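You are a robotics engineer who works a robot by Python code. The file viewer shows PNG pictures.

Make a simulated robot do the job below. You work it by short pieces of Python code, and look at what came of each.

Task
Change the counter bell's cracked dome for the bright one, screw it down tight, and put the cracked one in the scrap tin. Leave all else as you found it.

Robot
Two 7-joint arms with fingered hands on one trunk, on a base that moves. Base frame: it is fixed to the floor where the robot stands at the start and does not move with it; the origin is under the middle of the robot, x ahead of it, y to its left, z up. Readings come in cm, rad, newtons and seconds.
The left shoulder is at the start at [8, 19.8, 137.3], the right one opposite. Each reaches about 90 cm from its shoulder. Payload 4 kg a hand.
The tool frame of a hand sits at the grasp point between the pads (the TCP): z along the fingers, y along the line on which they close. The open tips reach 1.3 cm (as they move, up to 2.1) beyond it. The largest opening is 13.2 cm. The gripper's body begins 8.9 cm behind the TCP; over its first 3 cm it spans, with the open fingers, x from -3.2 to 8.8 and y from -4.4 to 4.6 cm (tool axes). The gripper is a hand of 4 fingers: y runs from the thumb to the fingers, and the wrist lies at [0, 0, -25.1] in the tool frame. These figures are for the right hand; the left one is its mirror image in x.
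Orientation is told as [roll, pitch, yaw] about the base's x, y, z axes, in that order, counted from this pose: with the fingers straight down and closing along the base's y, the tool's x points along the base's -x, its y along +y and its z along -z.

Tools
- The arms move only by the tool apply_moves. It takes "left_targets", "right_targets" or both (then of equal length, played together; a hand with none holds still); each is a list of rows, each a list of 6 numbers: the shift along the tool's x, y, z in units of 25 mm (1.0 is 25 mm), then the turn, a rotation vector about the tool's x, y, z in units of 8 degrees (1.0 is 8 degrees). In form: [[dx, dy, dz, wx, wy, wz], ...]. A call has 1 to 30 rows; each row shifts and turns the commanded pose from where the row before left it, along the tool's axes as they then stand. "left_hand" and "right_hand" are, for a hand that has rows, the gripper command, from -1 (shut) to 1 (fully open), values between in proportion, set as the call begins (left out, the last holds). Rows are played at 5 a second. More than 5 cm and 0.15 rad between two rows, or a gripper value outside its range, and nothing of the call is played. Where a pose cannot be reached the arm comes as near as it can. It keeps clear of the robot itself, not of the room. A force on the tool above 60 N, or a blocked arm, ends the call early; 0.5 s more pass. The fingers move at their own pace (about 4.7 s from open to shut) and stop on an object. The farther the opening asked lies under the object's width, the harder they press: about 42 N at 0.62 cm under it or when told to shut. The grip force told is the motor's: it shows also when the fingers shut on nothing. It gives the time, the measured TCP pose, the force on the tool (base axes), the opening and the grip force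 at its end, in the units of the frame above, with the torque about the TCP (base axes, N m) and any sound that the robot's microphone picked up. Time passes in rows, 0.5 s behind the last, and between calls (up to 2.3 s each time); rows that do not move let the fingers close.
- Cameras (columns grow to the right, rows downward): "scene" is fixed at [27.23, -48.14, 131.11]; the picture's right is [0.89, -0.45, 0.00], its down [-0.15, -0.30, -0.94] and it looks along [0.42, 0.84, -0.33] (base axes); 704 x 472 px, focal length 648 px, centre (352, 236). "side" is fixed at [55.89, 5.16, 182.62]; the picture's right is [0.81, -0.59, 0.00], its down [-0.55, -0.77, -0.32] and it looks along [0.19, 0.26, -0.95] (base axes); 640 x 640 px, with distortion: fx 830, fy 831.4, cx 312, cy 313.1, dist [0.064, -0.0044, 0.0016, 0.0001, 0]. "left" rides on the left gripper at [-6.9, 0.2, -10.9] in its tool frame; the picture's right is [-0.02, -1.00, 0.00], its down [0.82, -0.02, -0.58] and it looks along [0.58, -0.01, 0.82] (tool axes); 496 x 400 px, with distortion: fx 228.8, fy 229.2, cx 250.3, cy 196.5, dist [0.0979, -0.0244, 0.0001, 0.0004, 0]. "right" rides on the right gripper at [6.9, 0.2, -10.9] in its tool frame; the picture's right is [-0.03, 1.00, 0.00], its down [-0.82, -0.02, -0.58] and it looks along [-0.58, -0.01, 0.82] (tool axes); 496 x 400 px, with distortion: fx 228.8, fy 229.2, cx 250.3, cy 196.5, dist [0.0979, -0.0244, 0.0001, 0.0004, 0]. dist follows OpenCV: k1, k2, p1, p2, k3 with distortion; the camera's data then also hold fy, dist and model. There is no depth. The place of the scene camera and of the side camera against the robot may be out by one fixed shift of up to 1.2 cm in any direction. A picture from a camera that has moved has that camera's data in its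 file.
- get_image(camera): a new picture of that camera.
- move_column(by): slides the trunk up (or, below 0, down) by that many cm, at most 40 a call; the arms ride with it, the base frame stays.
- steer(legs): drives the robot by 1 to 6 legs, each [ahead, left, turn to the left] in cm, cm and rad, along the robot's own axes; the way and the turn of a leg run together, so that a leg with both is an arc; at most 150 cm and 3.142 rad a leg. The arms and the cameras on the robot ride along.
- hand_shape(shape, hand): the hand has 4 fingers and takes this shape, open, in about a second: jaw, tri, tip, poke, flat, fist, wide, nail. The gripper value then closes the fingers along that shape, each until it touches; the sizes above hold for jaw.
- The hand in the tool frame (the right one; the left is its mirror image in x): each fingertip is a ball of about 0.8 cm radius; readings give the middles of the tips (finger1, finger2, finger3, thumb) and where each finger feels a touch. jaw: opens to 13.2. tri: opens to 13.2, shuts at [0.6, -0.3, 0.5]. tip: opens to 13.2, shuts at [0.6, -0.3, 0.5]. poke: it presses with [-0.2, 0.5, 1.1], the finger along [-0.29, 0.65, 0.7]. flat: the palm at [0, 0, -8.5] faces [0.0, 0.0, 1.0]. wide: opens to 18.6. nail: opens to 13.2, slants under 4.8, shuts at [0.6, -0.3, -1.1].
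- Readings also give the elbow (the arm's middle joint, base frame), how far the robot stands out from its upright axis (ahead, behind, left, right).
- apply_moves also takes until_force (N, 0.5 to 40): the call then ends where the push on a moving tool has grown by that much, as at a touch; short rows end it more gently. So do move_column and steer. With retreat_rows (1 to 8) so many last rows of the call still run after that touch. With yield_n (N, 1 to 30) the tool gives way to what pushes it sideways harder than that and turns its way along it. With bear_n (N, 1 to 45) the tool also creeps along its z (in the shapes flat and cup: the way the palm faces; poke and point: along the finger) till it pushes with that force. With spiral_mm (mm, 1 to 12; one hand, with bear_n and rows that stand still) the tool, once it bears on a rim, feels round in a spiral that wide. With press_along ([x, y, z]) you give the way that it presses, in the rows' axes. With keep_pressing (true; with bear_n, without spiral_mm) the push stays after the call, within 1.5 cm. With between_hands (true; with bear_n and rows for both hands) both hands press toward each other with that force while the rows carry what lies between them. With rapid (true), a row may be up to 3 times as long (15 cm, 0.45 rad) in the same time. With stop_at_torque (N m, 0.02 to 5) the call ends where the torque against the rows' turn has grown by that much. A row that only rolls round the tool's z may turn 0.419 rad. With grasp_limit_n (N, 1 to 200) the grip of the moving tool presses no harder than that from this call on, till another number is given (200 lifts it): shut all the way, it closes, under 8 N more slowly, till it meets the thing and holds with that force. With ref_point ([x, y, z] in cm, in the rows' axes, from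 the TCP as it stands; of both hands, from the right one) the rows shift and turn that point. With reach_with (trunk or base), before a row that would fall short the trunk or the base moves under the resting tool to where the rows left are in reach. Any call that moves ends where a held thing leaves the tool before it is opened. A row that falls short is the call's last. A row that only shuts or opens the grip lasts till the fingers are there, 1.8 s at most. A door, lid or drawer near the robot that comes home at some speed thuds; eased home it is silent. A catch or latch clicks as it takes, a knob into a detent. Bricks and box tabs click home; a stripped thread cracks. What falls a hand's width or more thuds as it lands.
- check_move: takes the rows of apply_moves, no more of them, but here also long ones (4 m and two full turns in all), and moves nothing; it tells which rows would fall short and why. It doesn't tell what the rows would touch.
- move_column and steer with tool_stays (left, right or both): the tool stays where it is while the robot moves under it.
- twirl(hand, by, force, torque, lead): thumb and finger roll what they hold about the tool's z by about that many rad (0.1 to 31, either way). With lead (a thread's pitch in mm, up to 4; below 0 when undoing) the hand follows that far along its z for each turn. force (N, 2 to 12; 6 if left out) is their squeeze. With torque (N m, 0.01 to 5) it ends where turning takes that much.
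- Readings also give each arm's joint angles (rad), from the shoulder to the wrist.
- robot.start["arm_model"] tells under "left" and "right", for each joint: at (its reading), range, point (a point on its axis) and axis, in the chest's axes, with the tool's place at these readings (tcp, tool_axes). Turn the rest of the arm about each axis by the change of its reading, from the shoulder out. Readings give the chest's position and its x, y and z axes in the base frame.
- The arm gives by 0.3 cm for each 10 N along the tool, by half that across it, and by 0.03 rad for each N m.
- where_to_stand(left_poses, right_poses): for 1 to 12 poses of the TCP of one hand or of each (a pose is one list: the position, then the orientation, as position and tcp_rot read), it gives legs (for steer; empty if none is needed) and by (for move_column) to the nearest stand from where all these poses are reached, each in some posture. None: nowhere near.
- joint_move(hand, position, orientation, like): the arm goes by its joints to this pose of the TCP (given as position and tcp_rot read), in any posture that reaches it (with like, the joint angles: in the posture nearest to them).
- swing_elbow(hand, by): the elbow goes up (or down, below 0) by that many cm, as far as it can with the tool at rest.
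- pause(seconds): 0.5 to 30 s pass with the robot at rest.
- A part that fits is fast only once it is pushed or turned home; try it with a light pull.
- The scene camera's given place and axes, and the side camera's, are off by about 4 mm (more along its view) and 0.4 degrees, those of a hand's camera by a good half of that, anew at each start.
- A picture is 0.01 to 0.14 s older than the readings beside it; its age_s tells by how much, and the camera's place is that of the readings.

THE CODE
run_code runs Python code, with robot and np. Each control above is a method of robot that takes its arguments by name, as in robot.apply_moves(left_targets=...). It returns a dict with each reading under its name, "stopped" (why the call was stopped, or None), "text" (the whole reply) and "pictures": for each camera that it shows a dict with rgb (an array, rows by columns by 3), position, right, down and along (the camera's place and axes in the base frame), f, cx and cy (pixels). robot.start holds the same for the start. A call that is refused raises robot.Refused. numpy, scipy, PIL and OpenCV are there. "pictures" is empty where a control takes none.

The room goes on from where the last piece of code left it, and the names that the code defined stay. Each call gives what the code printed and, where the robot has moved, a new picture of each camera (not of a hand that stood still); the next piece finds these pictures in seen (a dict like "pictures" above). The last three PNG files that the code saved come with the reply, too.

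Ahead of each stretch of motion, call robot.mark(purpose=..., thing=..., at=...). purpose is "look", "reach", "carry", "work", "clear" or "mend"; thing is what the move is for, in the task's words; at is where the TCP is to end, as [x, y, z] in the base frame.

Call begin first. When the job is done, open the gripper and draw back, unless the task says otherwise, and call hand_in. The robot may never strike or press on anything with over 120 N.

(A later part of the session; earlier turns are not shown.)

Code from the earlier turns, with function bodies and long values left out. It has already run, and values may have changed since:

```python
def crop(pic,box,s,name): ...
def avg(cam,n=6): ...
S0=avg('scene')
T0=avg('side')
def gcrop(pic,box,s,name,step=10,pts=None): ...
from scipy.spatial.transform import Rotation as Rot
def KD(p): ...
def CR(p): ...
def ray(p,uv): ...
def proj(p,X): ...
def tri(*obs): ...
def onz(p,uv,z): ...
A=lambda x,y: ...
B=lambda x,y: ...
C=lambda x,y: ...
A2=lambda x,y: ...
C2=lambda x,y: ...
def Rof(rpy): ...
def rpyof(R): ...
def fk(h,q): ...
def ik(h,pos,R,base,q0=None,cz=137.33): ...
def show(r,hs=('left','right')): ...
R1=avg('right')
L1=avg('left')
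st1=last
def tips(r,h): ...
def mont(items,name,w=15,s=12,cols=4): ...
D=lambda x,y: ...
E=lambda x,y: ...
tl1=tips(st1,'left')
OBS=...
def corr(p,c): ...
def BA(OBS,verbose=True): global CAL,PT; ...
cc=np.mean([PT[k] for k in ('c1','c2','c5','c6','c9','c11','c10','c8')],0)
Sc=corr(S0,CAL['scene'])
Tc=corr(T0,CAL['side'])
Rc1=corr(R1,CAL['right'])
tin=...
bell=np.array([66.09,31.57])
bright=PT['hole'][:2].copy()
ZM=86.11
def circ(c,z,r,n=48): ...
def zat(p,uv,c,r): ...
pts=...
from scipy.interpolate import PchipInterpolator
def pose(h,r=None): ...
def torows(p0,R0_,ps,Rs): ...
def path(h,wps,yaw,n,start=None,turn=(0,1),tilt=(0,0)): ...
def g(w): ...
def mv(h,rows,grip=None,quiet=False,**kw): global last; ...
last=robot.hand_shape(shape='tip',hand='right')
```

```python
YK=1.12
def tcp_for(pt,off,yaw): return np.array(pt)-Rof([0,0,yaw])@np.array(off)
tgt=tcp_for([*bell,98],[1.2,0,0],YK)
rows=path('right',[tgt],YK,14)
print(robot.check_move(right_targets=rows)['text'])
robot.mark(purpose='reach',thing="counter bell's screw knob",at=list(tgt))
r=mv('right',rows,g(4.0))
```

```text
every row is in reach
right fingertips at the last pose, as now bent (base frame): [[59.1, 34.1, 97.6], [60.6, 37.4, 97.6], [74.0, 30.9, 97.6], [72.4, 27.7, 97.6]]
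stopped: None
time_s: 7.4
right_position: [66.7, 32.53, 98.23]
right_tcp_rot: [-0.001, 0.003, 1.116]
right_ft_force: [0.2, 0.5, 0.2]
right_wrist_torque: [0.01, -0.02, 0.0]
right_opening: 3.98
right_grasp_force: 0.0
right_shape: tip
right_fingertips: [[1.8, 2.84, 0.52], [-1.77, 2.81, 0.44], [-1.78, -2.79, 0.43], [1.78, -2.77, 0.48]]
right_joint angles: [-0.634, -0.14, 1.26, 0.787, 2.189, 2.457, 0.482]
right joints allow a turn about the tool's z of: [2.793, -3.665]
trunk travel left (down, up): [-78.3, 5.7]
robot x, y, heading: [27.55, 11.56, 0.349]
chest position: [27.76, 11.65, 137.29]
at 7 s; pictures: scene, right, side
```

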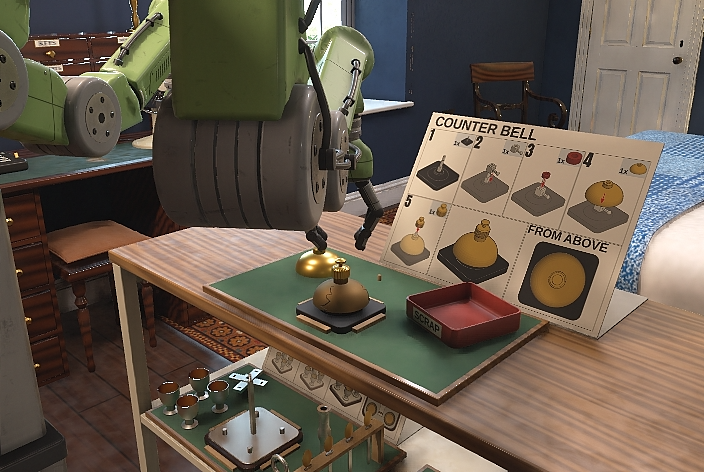

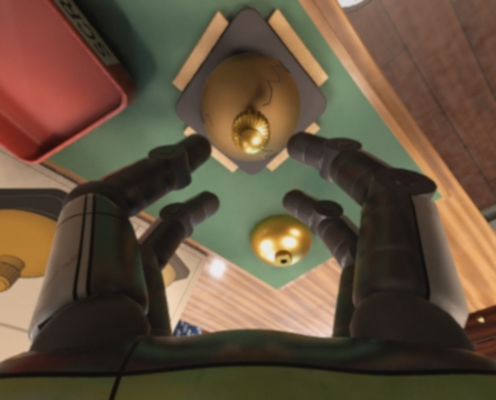

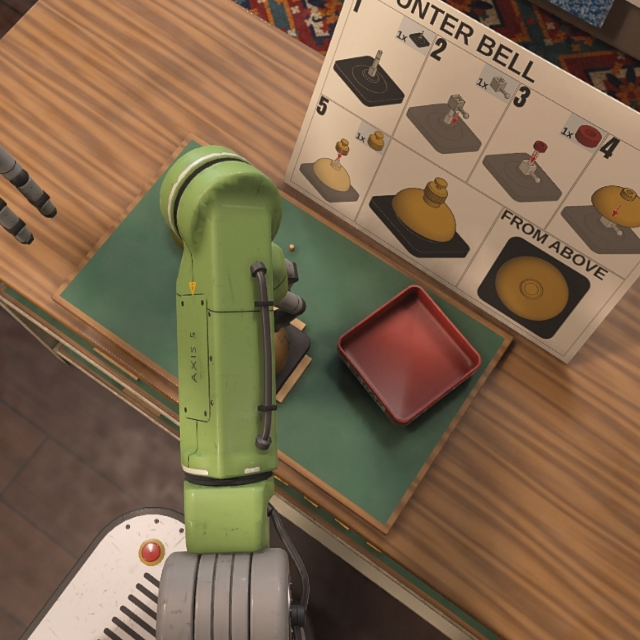

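```python
R2=avg('right'); S2=avg('scene'); st2=last; tr2=tips(st2,'right')
Rc2=corr(R2,CAL['right'])
allp=np.array(list(PT.values()))
gcrop(R2,(160,0,340,230),6,'a.png',10,proj(Rc2,np.vstack([allp,tr2,circ(bell,93.65,1.36,24)]))-.5)
gcrop(R2,(230,200,330,300),8,'b.png',10,proj(Rc2,allp)-.5)
gcrop(S2,(295,190,395,290),10,'c.png',10,proj(Sc,tr2)-.5)
```

```text
at 7 s; pictures: a.png, b.png, c.png
```

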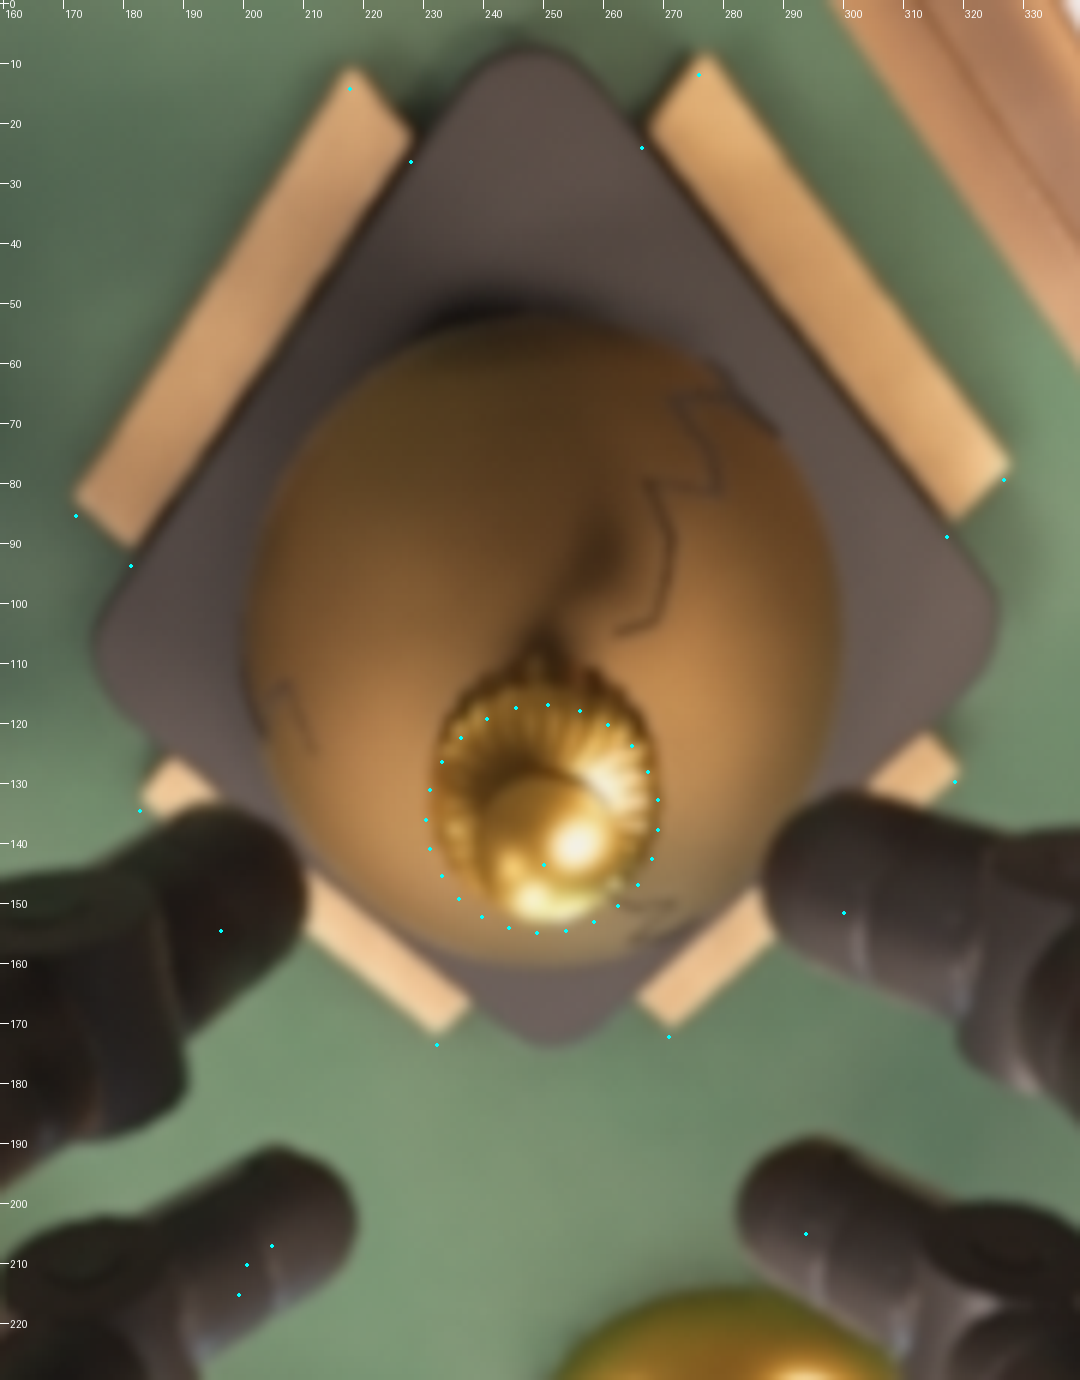

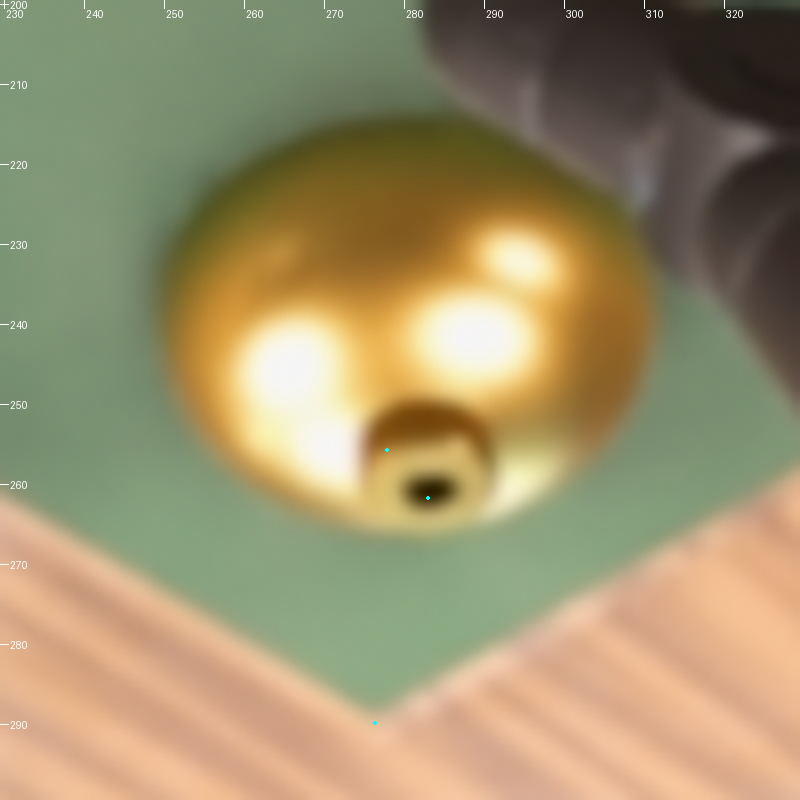

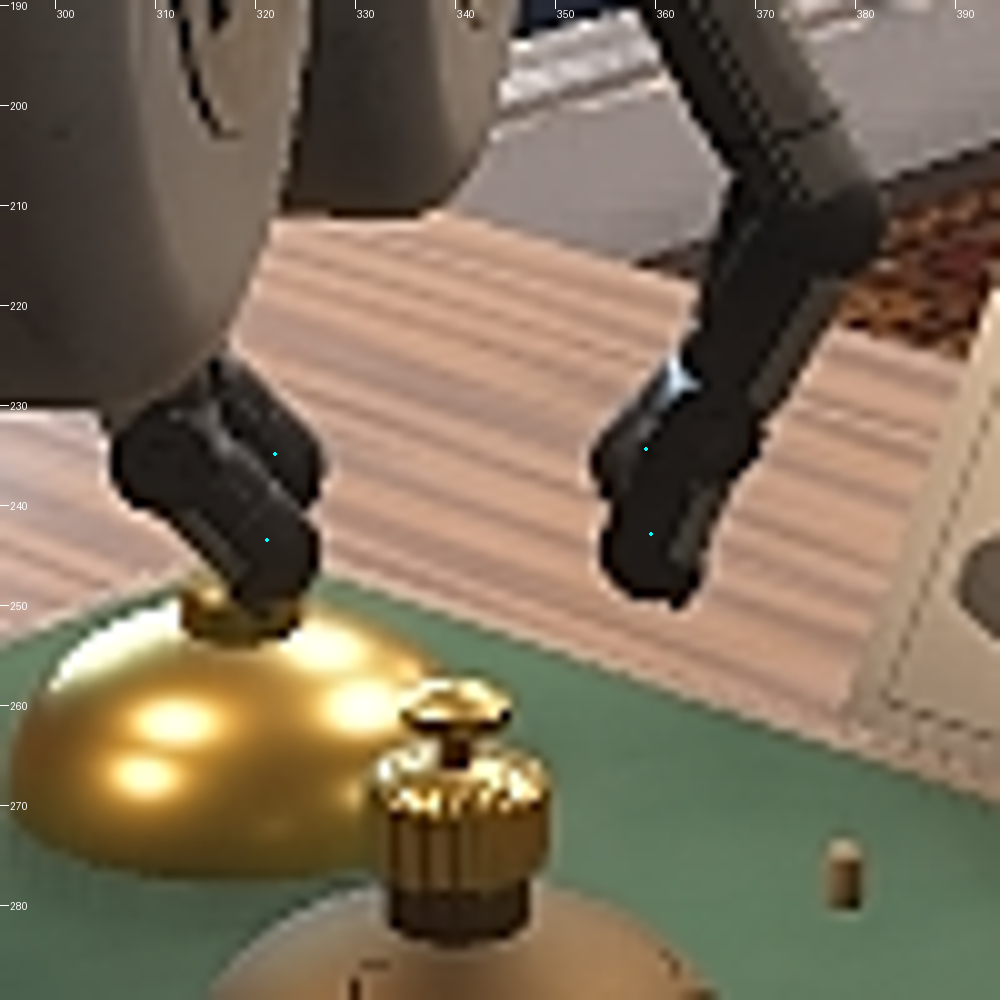

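```python
F=lambda x,y:(160+x/6,y/6); G=lambda x,y:(230+x/8,200+y/8)
for k,uv in dict(c5=F(350,62),c4=F(415,139),c6=F(71,496),c7=F(131,549),c2=F(706,47),c3=F(647,128),c1=F(1014,465),c0=F(953,523),c9=F(138,795),c11=F(436,1036),c10=F(671,1028),c8=F(963,770),knobtop=F(546,850),hole=G(430,491),mBL=G(377,717)).items():
    OBS.append(('right',R2,k,uv,.6 if k!='knobtop' else 1.2))
OBS+=[('right',R2,tr2[i],F(*uv),.7) for i,uv in enumerate([(854,882),(813,1212),(279,1221),(217,897)])]
OBS+=[('scene',S2,tr2[i],(295+uv[0]/10,190+uv[1]/10),.6) for i,uv in enumerate([(264,553),(272,466),(643,460),(654,546)])]
BA(OBS)
cc=np.mean([PT[k] for k in ('c1','c2','c5','c6','c9','c11','c10','c8')],0); print('cleat centre',cc)
Sc=corr(S0,CAL['scene']); Tc=corr(T0,CAL['side']); Rc2=corr(R2,CAL['right'])
b=PT['knobtop'][:2]
zt=zat(Sc,C(608,365),b,1.35); print('knurl',zt,zat(Sc,C(608,443),b,1.35))
print(onz(Rc2,F(546,806),zt),onz(Rc2,F(430,803),zt),onz(Rc2,F(662,800),zt))
```

```text
{'scene': array([ 0.068,  0.629, -0.477, -0.003,  0.007,  0.004]), 'side': array([-0.374, -0.076,  0.727, -0.005,  0.001, -0.005]), 'right': array([-0.201,  0.286, -0.153,  0.002,  0.004, -0.004]), 'left': array([ 0.038,  0.121, -0.261, -0.001,  0.006,  0.005])} [-0.079  0.094 -0.458]
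c0 [60.031 32.762 87.018]
c1 [59.095 32.436 87.011]
c10 [67.038 38.483 87.016]
c11 [70.949 36.642 87.015]
c2 [61.242 26.352 87.028]
c3 [62.169 26.682 87.02 ]
c4 [64.824 25.445 87.007]
c5 [65.149 24.49  87.019]
c6 [71.221 26.649 87.023]
c7 [70.918 27.55  87.016]
c8 [60.955 36.333 87.007]
c9 [73.09  30.558 87.018]
hole [70.44  49.008 90.434]
knobtop [66.068 31.475 95.114]
mBL [75.758 60.043 86.295]
mBR [91.646 15.471 86.301]
mFL [51.004 51.195 86.301]
mFR [66.761  6.68  86.301]
pegbot [77.48  39.784 86.355]
pegtop [77.469 39.806 87.307]
res right c3 [ 0.236 -1.132]
res side [ 52.252  51.288 102.507] [-2.059 -1.218]
res right [ 52.284  31.344 103.175] [ 1.158 -5.339]
res right [ 55.702  32.598 103.185] [ 1.444 -4.194]
res right [ 60.801  18.512 103.195] [-1.641 -4.026]
res right [ 57.373  17.287 103.165] [-0.435 -4.987]
res right [68.406 29.713 97.758] [1.367 1.192]
cleat centre [66.092 31.493 87.017]
knurl 93.83539153850099 92.59076366201916
[66.073 31.498 93.835] [67.244 30.858 93.835] [64.86  32.049 93.835]
at 7 s; pictures: none, as the robot has not moved
```

```python
bell=np.array([66.08,31.49]); bright=PT['hole'][:2].copy(); ZM=86.3
tgt=np.array([*bell,93.6])
robot.mark(purpose='reach',thing="counter bell's screw knob",at=list(tgt))
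r=mv('right',path('right',[[*(bell+[0.05,0.1]),96.0],tgt],YK,8),g(2.6),until_force=5)
```

```text
stopped: None
time_s: 9.9
right_position: [66.01, 31.3, 93.61]
right_tcp_rot: [0.0, -0.005, 1.126]
right_ft_force: [0.8, 0.5, -0.2]
right_wrist_torque: [-0.02, 0.01, 0.02]
right_opening: 2.52
right_grasp_force: 0.1
right_shape: tip
right_fingertips: [[1.85, 2.07, 0.47], [-1.79, 2.11, 0.49], [-1.8, -2.14, 0.54], [1.77, -2.04, 0.5]]
right_joint angles: [-0.632, -0.192, 1.141, 0.894, 2.285, 2.323, 0.565]
right joints allow a turn about the tool's z of: [2.793, -3.665]
trunk travel left (down, up): [-78.3, 5.7]
robot x, y, heading: [27.55, 11.56, 0.349]
chest position: [27.75, 11.63, 137.29]
at 10 s; pictures: scene, right, side
```

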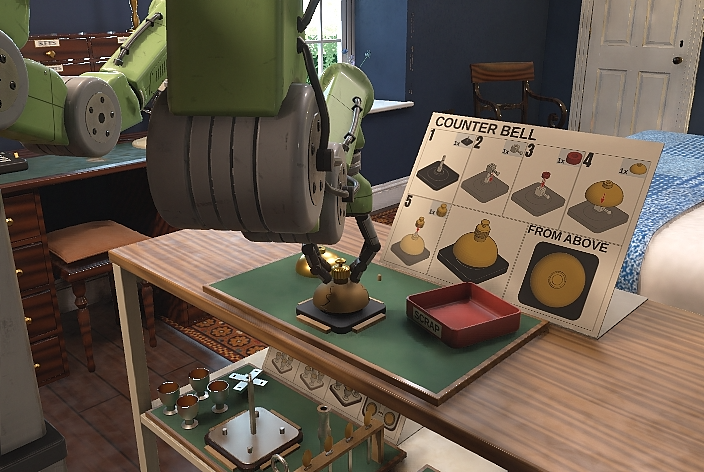

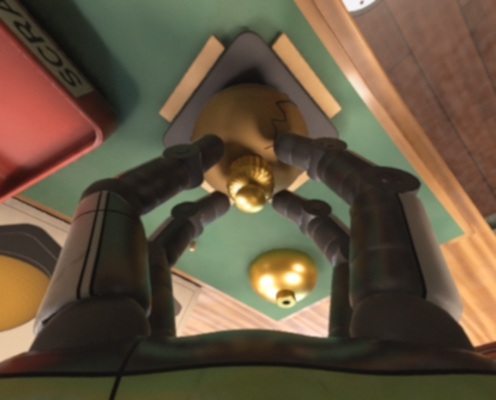

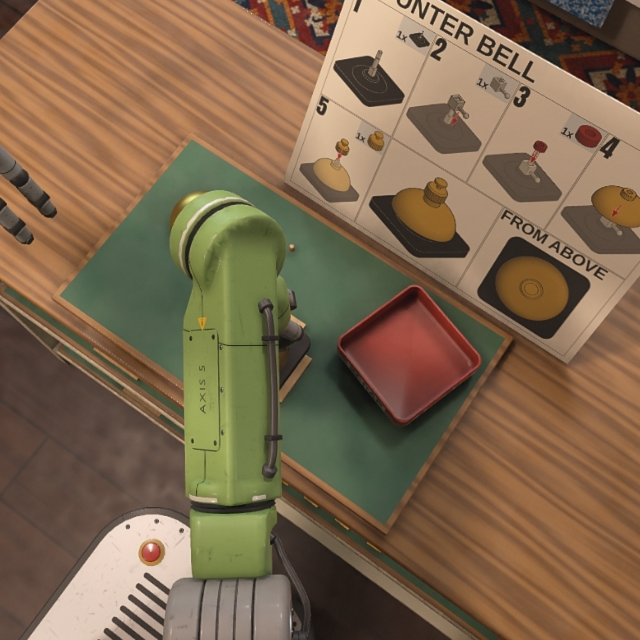

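```python
R3=avg('right'); S3=avg('scene'); st3=last; tr3=tips(st3,'right')
Rc3=corr(R3,CAL['right']); allp=np.array(list(PT.values()))
gcrop(R3,(180,110,320,240),8,'a.png',10,proj(Rc3,np.vstack([allp,tr3,circ(bell,93.85,1.36,24)]))-.5)
gcrop(S3,(300,235,385,305),12,'c.png',10,proj(Sc,tr3)-.5)
for P_,s_ in ((R1,st1),(R2,st2),(R3,st3)):
    p,R=pose('right',s_); print(R.T@(P_['position']-p), R.T@P_['along'])
for i in range(3):
    q=robot.get_image(camera='right'); print(q['pictures']['right']['position'],q.keys())
```

```text
[  6.778   0.254 -10.761] [-0.577 -0.012  0.817]
[  7.01    0.351 -10.789] [-0.578 -0.014  0.816]
[  6.855   0.318 -10.774] [-0.579 -0.015  0.815]
[ 62.75  25.2  104.35] dict_keys(['stopped', 'text', 'taken', 'pictures'])
[ 62.75  25.2  104.35] dict_keys(['stopped', 'text', 'taken', 'pictures'])
[ 62.75  25.2  104.35] dict_keys(['stopped', 'text', 'taken', 'pictures'])
at 10 s; pictures: a.png, c.png
```

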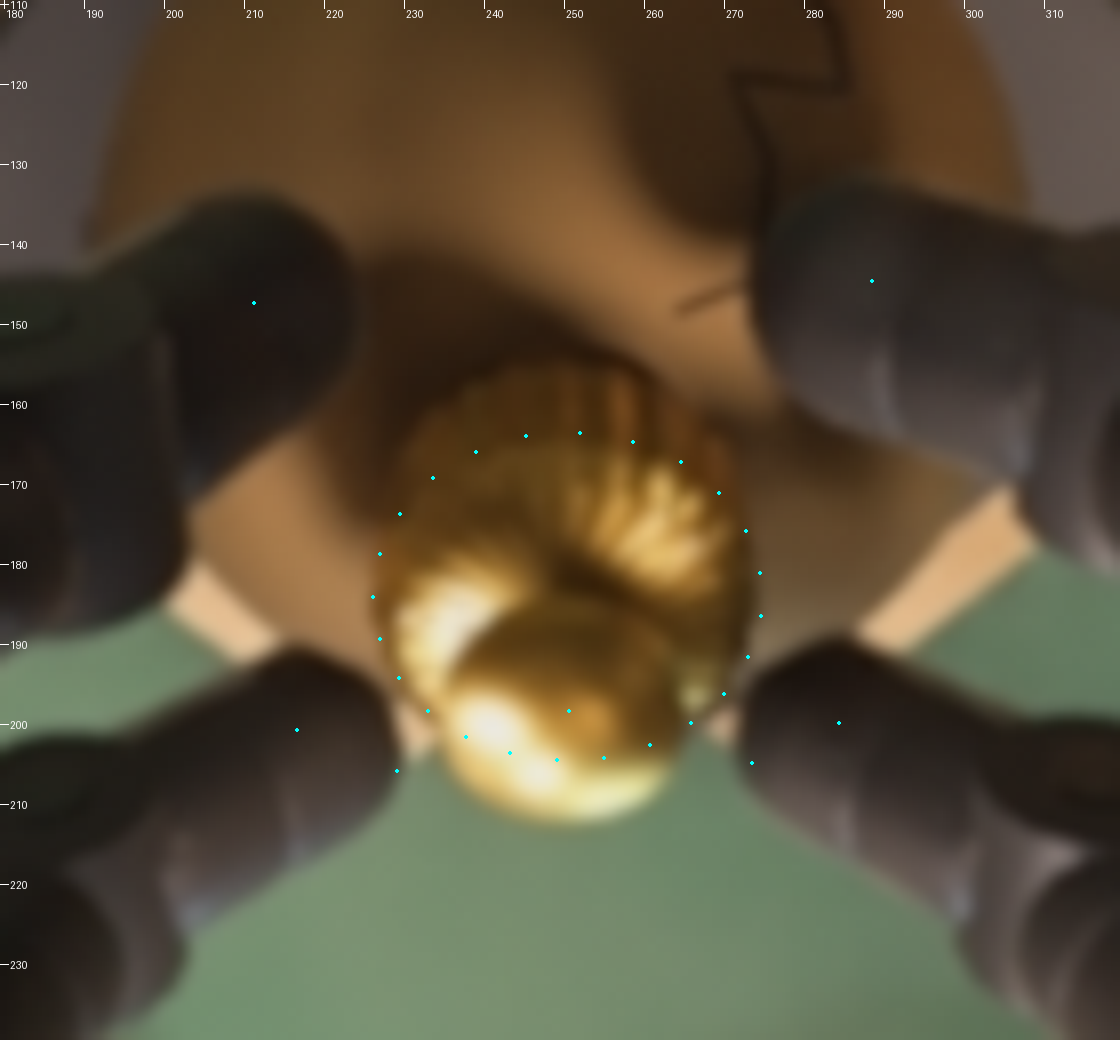

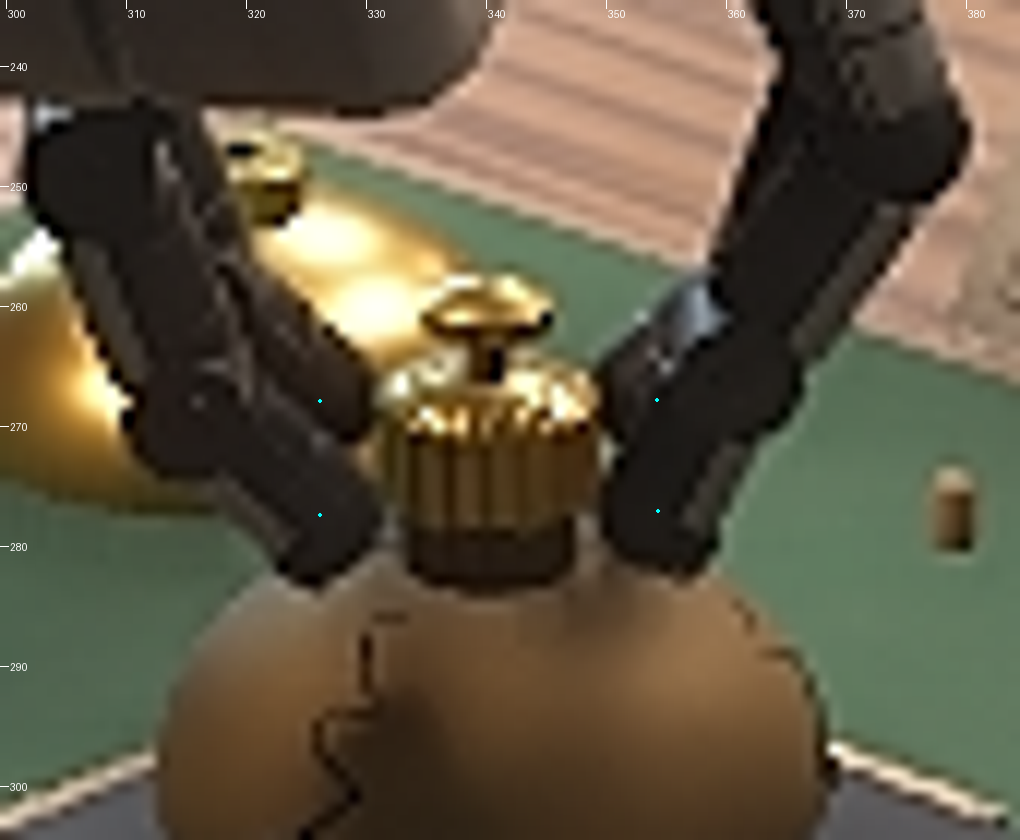

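```python
CMD={'right':(np.array([66.03,31.38,93.58]),Rof([0,-0.003,1.124]))}
def go(h,ps,Rs,grip=None,**kw):
    rows=torows(*CMD[h],[np.array(p,float) for p in ps],Rs)
    r=mv(h,rows,grip,**kw)
    CMD[h]=(np.array(ps[-1],float),Rs[-1]) if r['stopped'] is None else pose(h,r)
    return r
Z=lambda y:Rof([0,0,y])
ZK=93.75
robot.mark(purpose='reach',thing="counter bell's screw knob",at=[*bell,ZK])
r=go('right',[[*bell,ZK]]*6,[Z(1.124)]*6,-1,grasp_limit_n=16)
```

```text
stopped: None
time_s: 11.6
right_position: [65.94, 31.66, 93.57]
right_tcp_rot: [0.0, -0.005, 1.126]
right_ft_force: [1.7, 0.9, 0.3]
right_mean force: [0.43, -0.06, -0.02]
right_wrist_torque: [0.04, 0.01, 0.0]
right_opening: 0.0
right_grasp_force: 11.0
right_shape: tip
right_fingertips: [[1.85, 0.67, 0.47], [-1.74, 0.41, 0.48], [-1.76, -0.63, 0.51], [1.86, -0.47, 0.49]]
right_joint angles: [-0.634, -0.187, 1.141, 0.89, 2.283, 2.327, 0.567]
right joints allow a turn about the tool's z of: [2.793, -3.665]
trunk travel left (down, up): [-78.3, 5.7]
robot x, y, heading: [27.56, 11.56, 0.349]
chest position: [27.8, 11.69, 137.29]
at 12 s; pictures: scene, right, side
```

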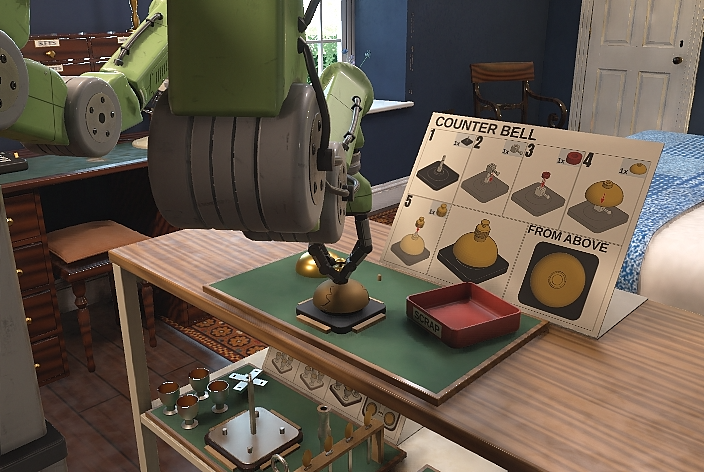

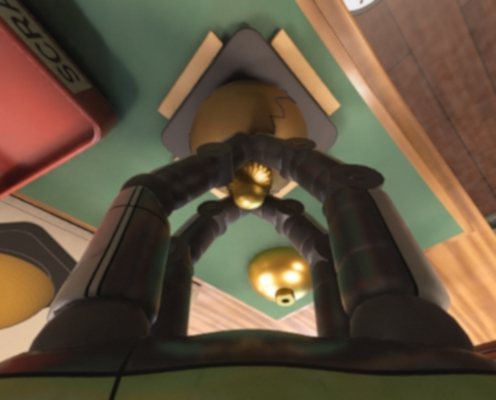

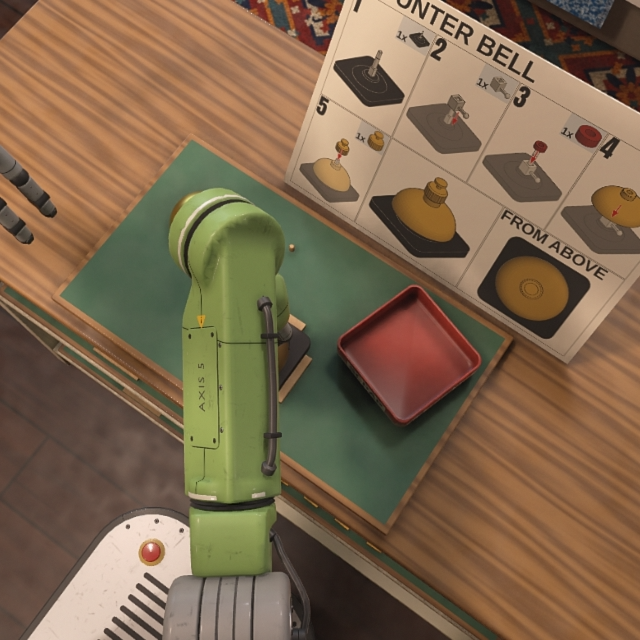

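```python
print(last['text']); print(last.keys())
R4=avg('right'); S4=avg('scene'); st4=last
def br(p,gm=0.6):
    q=dict(p); q['rgb']=(255*(p['rgb']/255.)**gm).astype(np.uint8); return q
gcrop(br(R4),(180,110,320,240),8,'a.png',10)
gcrop(br(S4),(300,235,385,305),12,'c.png',10)
print(R4['position'],R3['position'])
```

```text
time_s: 11.6
left_position: [51.4, 58.84, 102.88]
left_tcp_rot: [0.0, 0.002, 0.343]
left_ft_force: [0.8, 0.1, -1.0]
left_mean force: [0.09, -0.05, -0.24]
left_wrist_torque: [0.0, -0.01, -0.05]
left_opening: 13.18
left_grasp_force: 0.1
left_shape: jaw
left_fingertips: [[-1.85, 7.33, 0.49], [1.81, 7.37, 0.52], [1.86, -7.45, 0.53], [-1.81, -7.47, 0.58]]
left_joint angles: [0.504, -0.672, 1.663, 1.037, 1.187, -2.744, 2.253]
left_elbow: [32.08, 36.97, 117.88]
right_position: [65.94, 31.66, 93.57]
right_tcp_rot: [0.0, -0.005, 1.126]
right_ft_force: [1.7, 0.9, 0.3]
right_mean force: [0.43, -0.06, -0.02]
right_wrist_torque: [0.04, 0.01, 0.0]
right_opening: 0.0
right_grasp_force: 11.0
right_shape: tip
right_fingertips: [[1.85, 0.67, 0.47], [-1.74, 0.41, 0.48], [-1.76, -0.63, 0.51], [1.86, -0.47, 0.49]]
right_joint angles: [-0.634, -0.187, 1.141, 0.89, 2.283, 2.327, 0.567]
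right_elbow: [48.92, 6.03, 114.24]
right joints allow a turn about the tool's z of: [2.793, -3.665]
trunk travel left (down, up): [-78.3, 5.7]
robot x, y, heading: [27.56, 11.56, 0.349]
stands out: [48.3, 27.5, 44.9, 29.6]
chest position: [27.8, 11.69, 137.29]
chest axes: [[0.9409, 0.3385, -0.002], [-0.3385, 0.941, -0.0012], [0.0015, 0.0018, 1.0]]
dict_keys(['stopped', 'text', 'time_s', 'left_position', 'left_tcp_rot', 'left_ft_force', 'left_mean force', 'left_wrist_torque', 'left_opening', 'left_grasp_force', 'left_shape', 'left_fingertips', 'left_joint angles', 'left_elbow', 'right_position', 'right_tcp_rot', 'right_ft_force', 'right_mean force', 'right_wrist_torque', 'right_opening', 'right_grasp_force', 'right_shape', 'right_fingertips', 'right_joint angles', 'right_elbow', "right joints allow a turn about the tool's z of", 'trunk travel left (down, up)', 'robot x, y, heading', 'stands out', 'chest position', 'chest axes', 'pictures'])
[ 62.79  25.42 104.45] [ 62.75  25.2  104.35]
at 12 s; pictures: a.png, c.png
```

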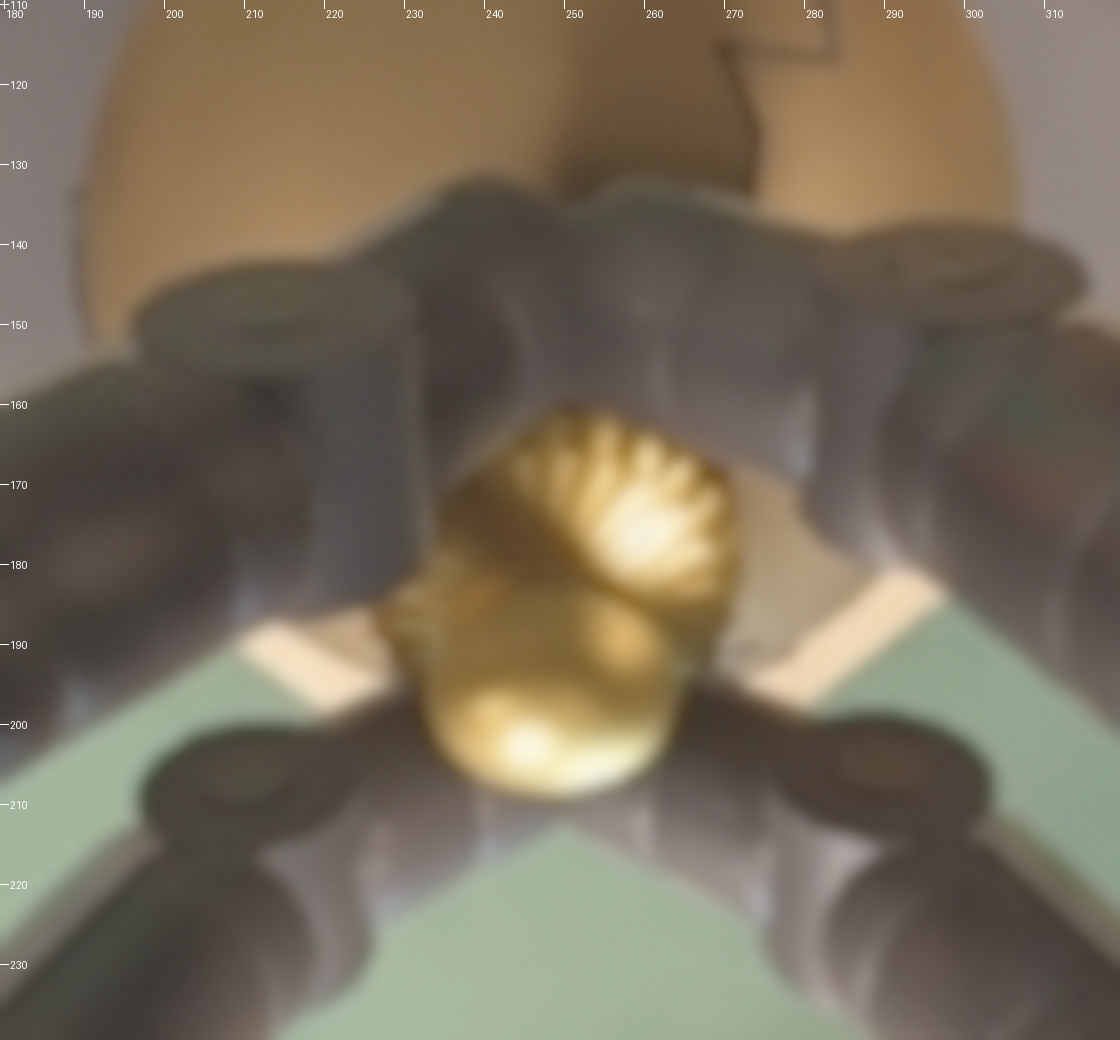

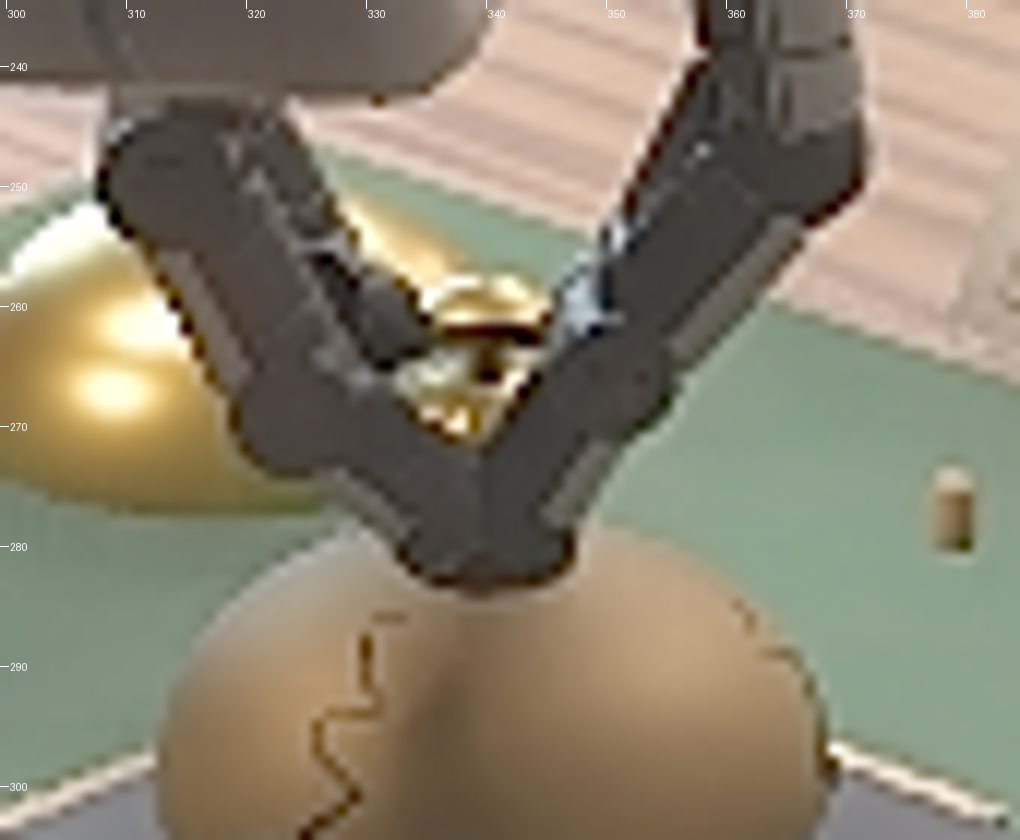

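```python
robot.mark(purpose='work',thing="counter bell's screw knob",at=[*bell,ZK])
ys=1.124+0.08*np.arange(1,7)
r=go('right',[[*bell,ZK]]*6,[Z(y) for y in ys],stop_at_torque=0.12)
R5=avg('right',3); gcrop(br(R5),(180,110,320,240),8,'a.png',10)
```

```text
stopped: None
time_s: 13.4
right_position: [65.94, 31.56, 93.71]
right_tcp_rot: [0.002, -0.004, 1.604]
right_ft_force: [-0.1, 0.5, 0.7]
right_wrist_torque: [0.04, 0.02, -0.04]
right_opening: 0.0
right_grasp_force: 11.0
right_shape: tip
right_fingertips: [[1.79, 0.47, 0.46], [-1.77, 0.43, 0.38], [-1.85, -0.7, 0.56], [1.93, -0.19, 0.36]]
right_joint angles: [-0.634, -0.208, 1.206, 0.815, 2.32, 2.276, 0.119]
right joints allow a turn about the tool's z of: [3.316, -3.316]
trunk travel left (down, up): [-78.3, 5.7]
robot x, y, heading: [27.55, 11.55, 0.349]
chest position: [27.71, 11.67, 137.67]
at 13 s; pictures: scene, right, side, a.png
```

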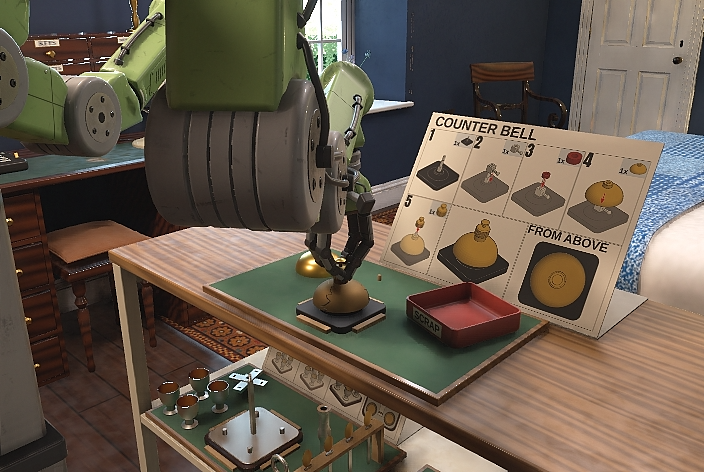

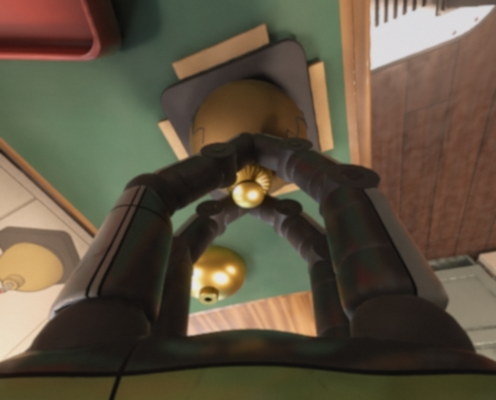

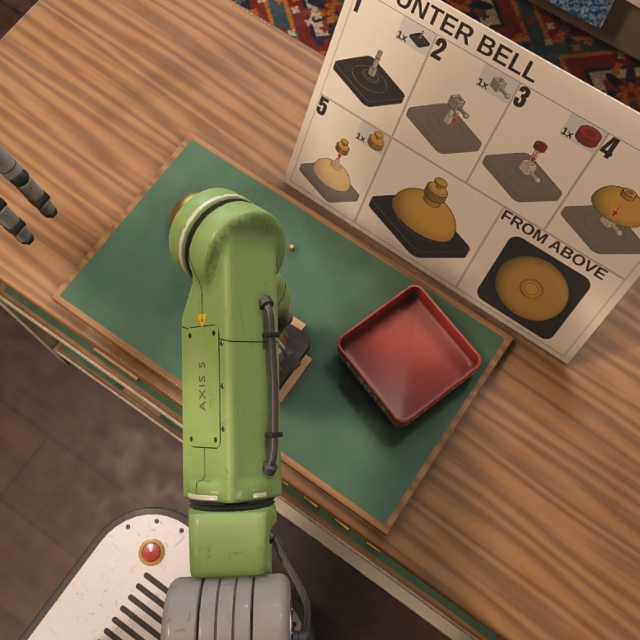

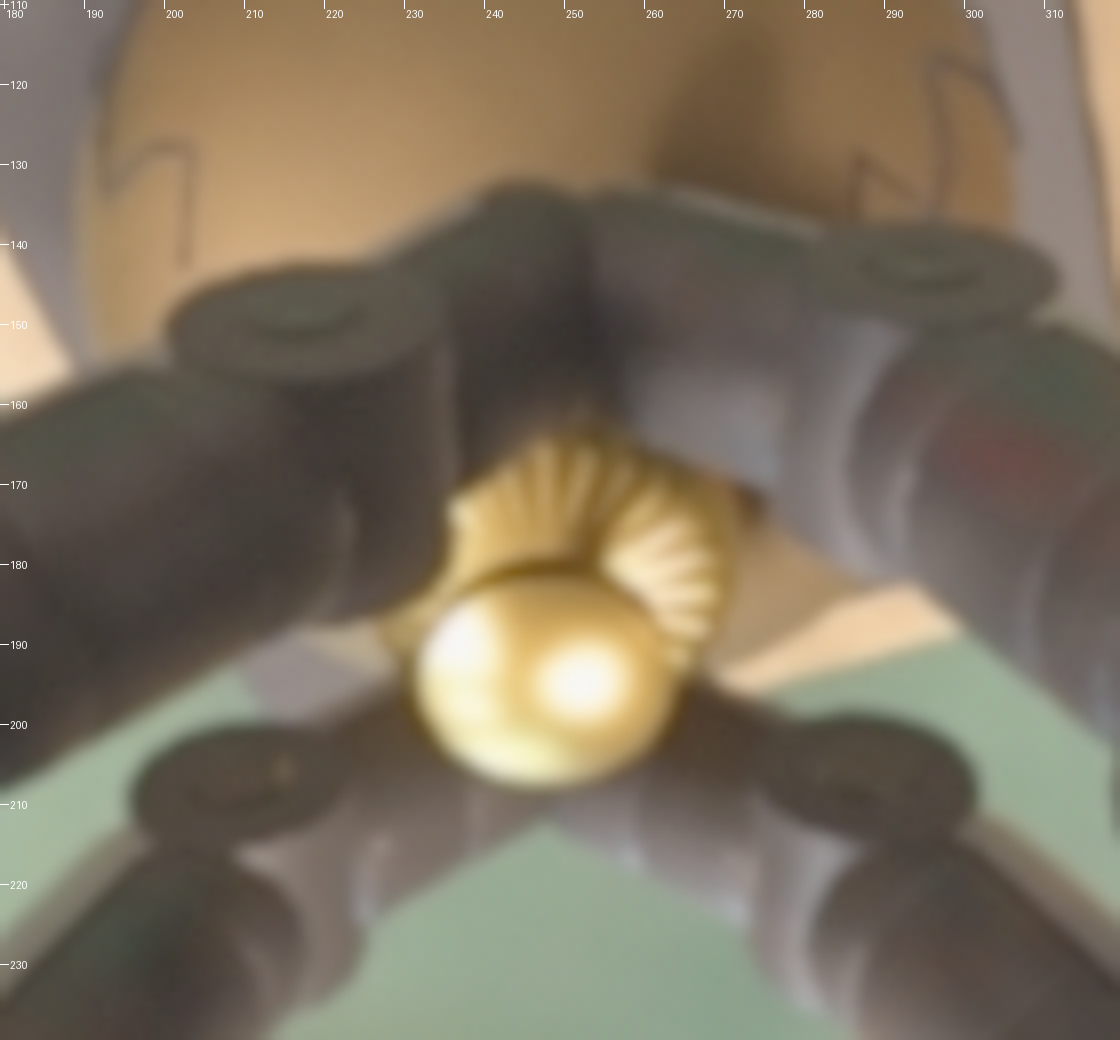

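```python
CMD['right']=(np.array([65.97,31.55,93.72]),Rof([0.001,-0.003,1.604]))
def turn(h,y0,y1,z0,z1,n,grip=None,c=None,pre=0,post=0,**kw):
    c=bell if c is None else c
    v=np.ones(n); 
    if n>4: v[0]=v[-1]=0.5
    s=np.r_[np.zeros(pre),np.cumsum(v)/v.sum(),np.ones(post)]
    return go(h,[[*c,z0+(z1-z0)*k] for k in s],[Z(y0+(y1-y0)*k) for k in s],grip,**kw)
r=turn('right',1.604,4.5,93.72,93.78,11,stop_at_torque=0.5)
R6=avg('right',3); S6=avg('scene'); gcrop(br(R6),(180,110,320,240),8,'a.png',10); gcrop(br(S6),(300,235,385,305),12,'c.png',10)
```

```text
stopped: None
time_s: 16.1
right_position: [66.02, 31.5, 93.78]
right_tcp_rot: [0.005, -0.007, -1.784]
right_ft_force: [-1.4, -0.7, -0.3]
right_wrist_torque: [-0.02, -0.06, -0.01]
right_opening: 0.0
right_grasp_force: 15.9
right_shape: tip
right_fingertips: [[1.85, 0.59, 0.62], [-1.78, 0.31, 0.41], [-1.81, -0.56, 0.57], [1.87, -0.01, 0.3]]
right_joint angles: [-0.635, -0.267, 1.503, 0.452, 2.426, 2.086, -2.658]
right joints allow a turn about the tool's z of: [6.109, -0.349]
trunk travel left (down, up): [-78.3, 5.7]
robot x, y, heading: [27.56, 11.56, 0.349]
chest position: [27.7, 11.59, 137.38]
at 16 s; pictures: scene, right, side, a.png, c.png
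```

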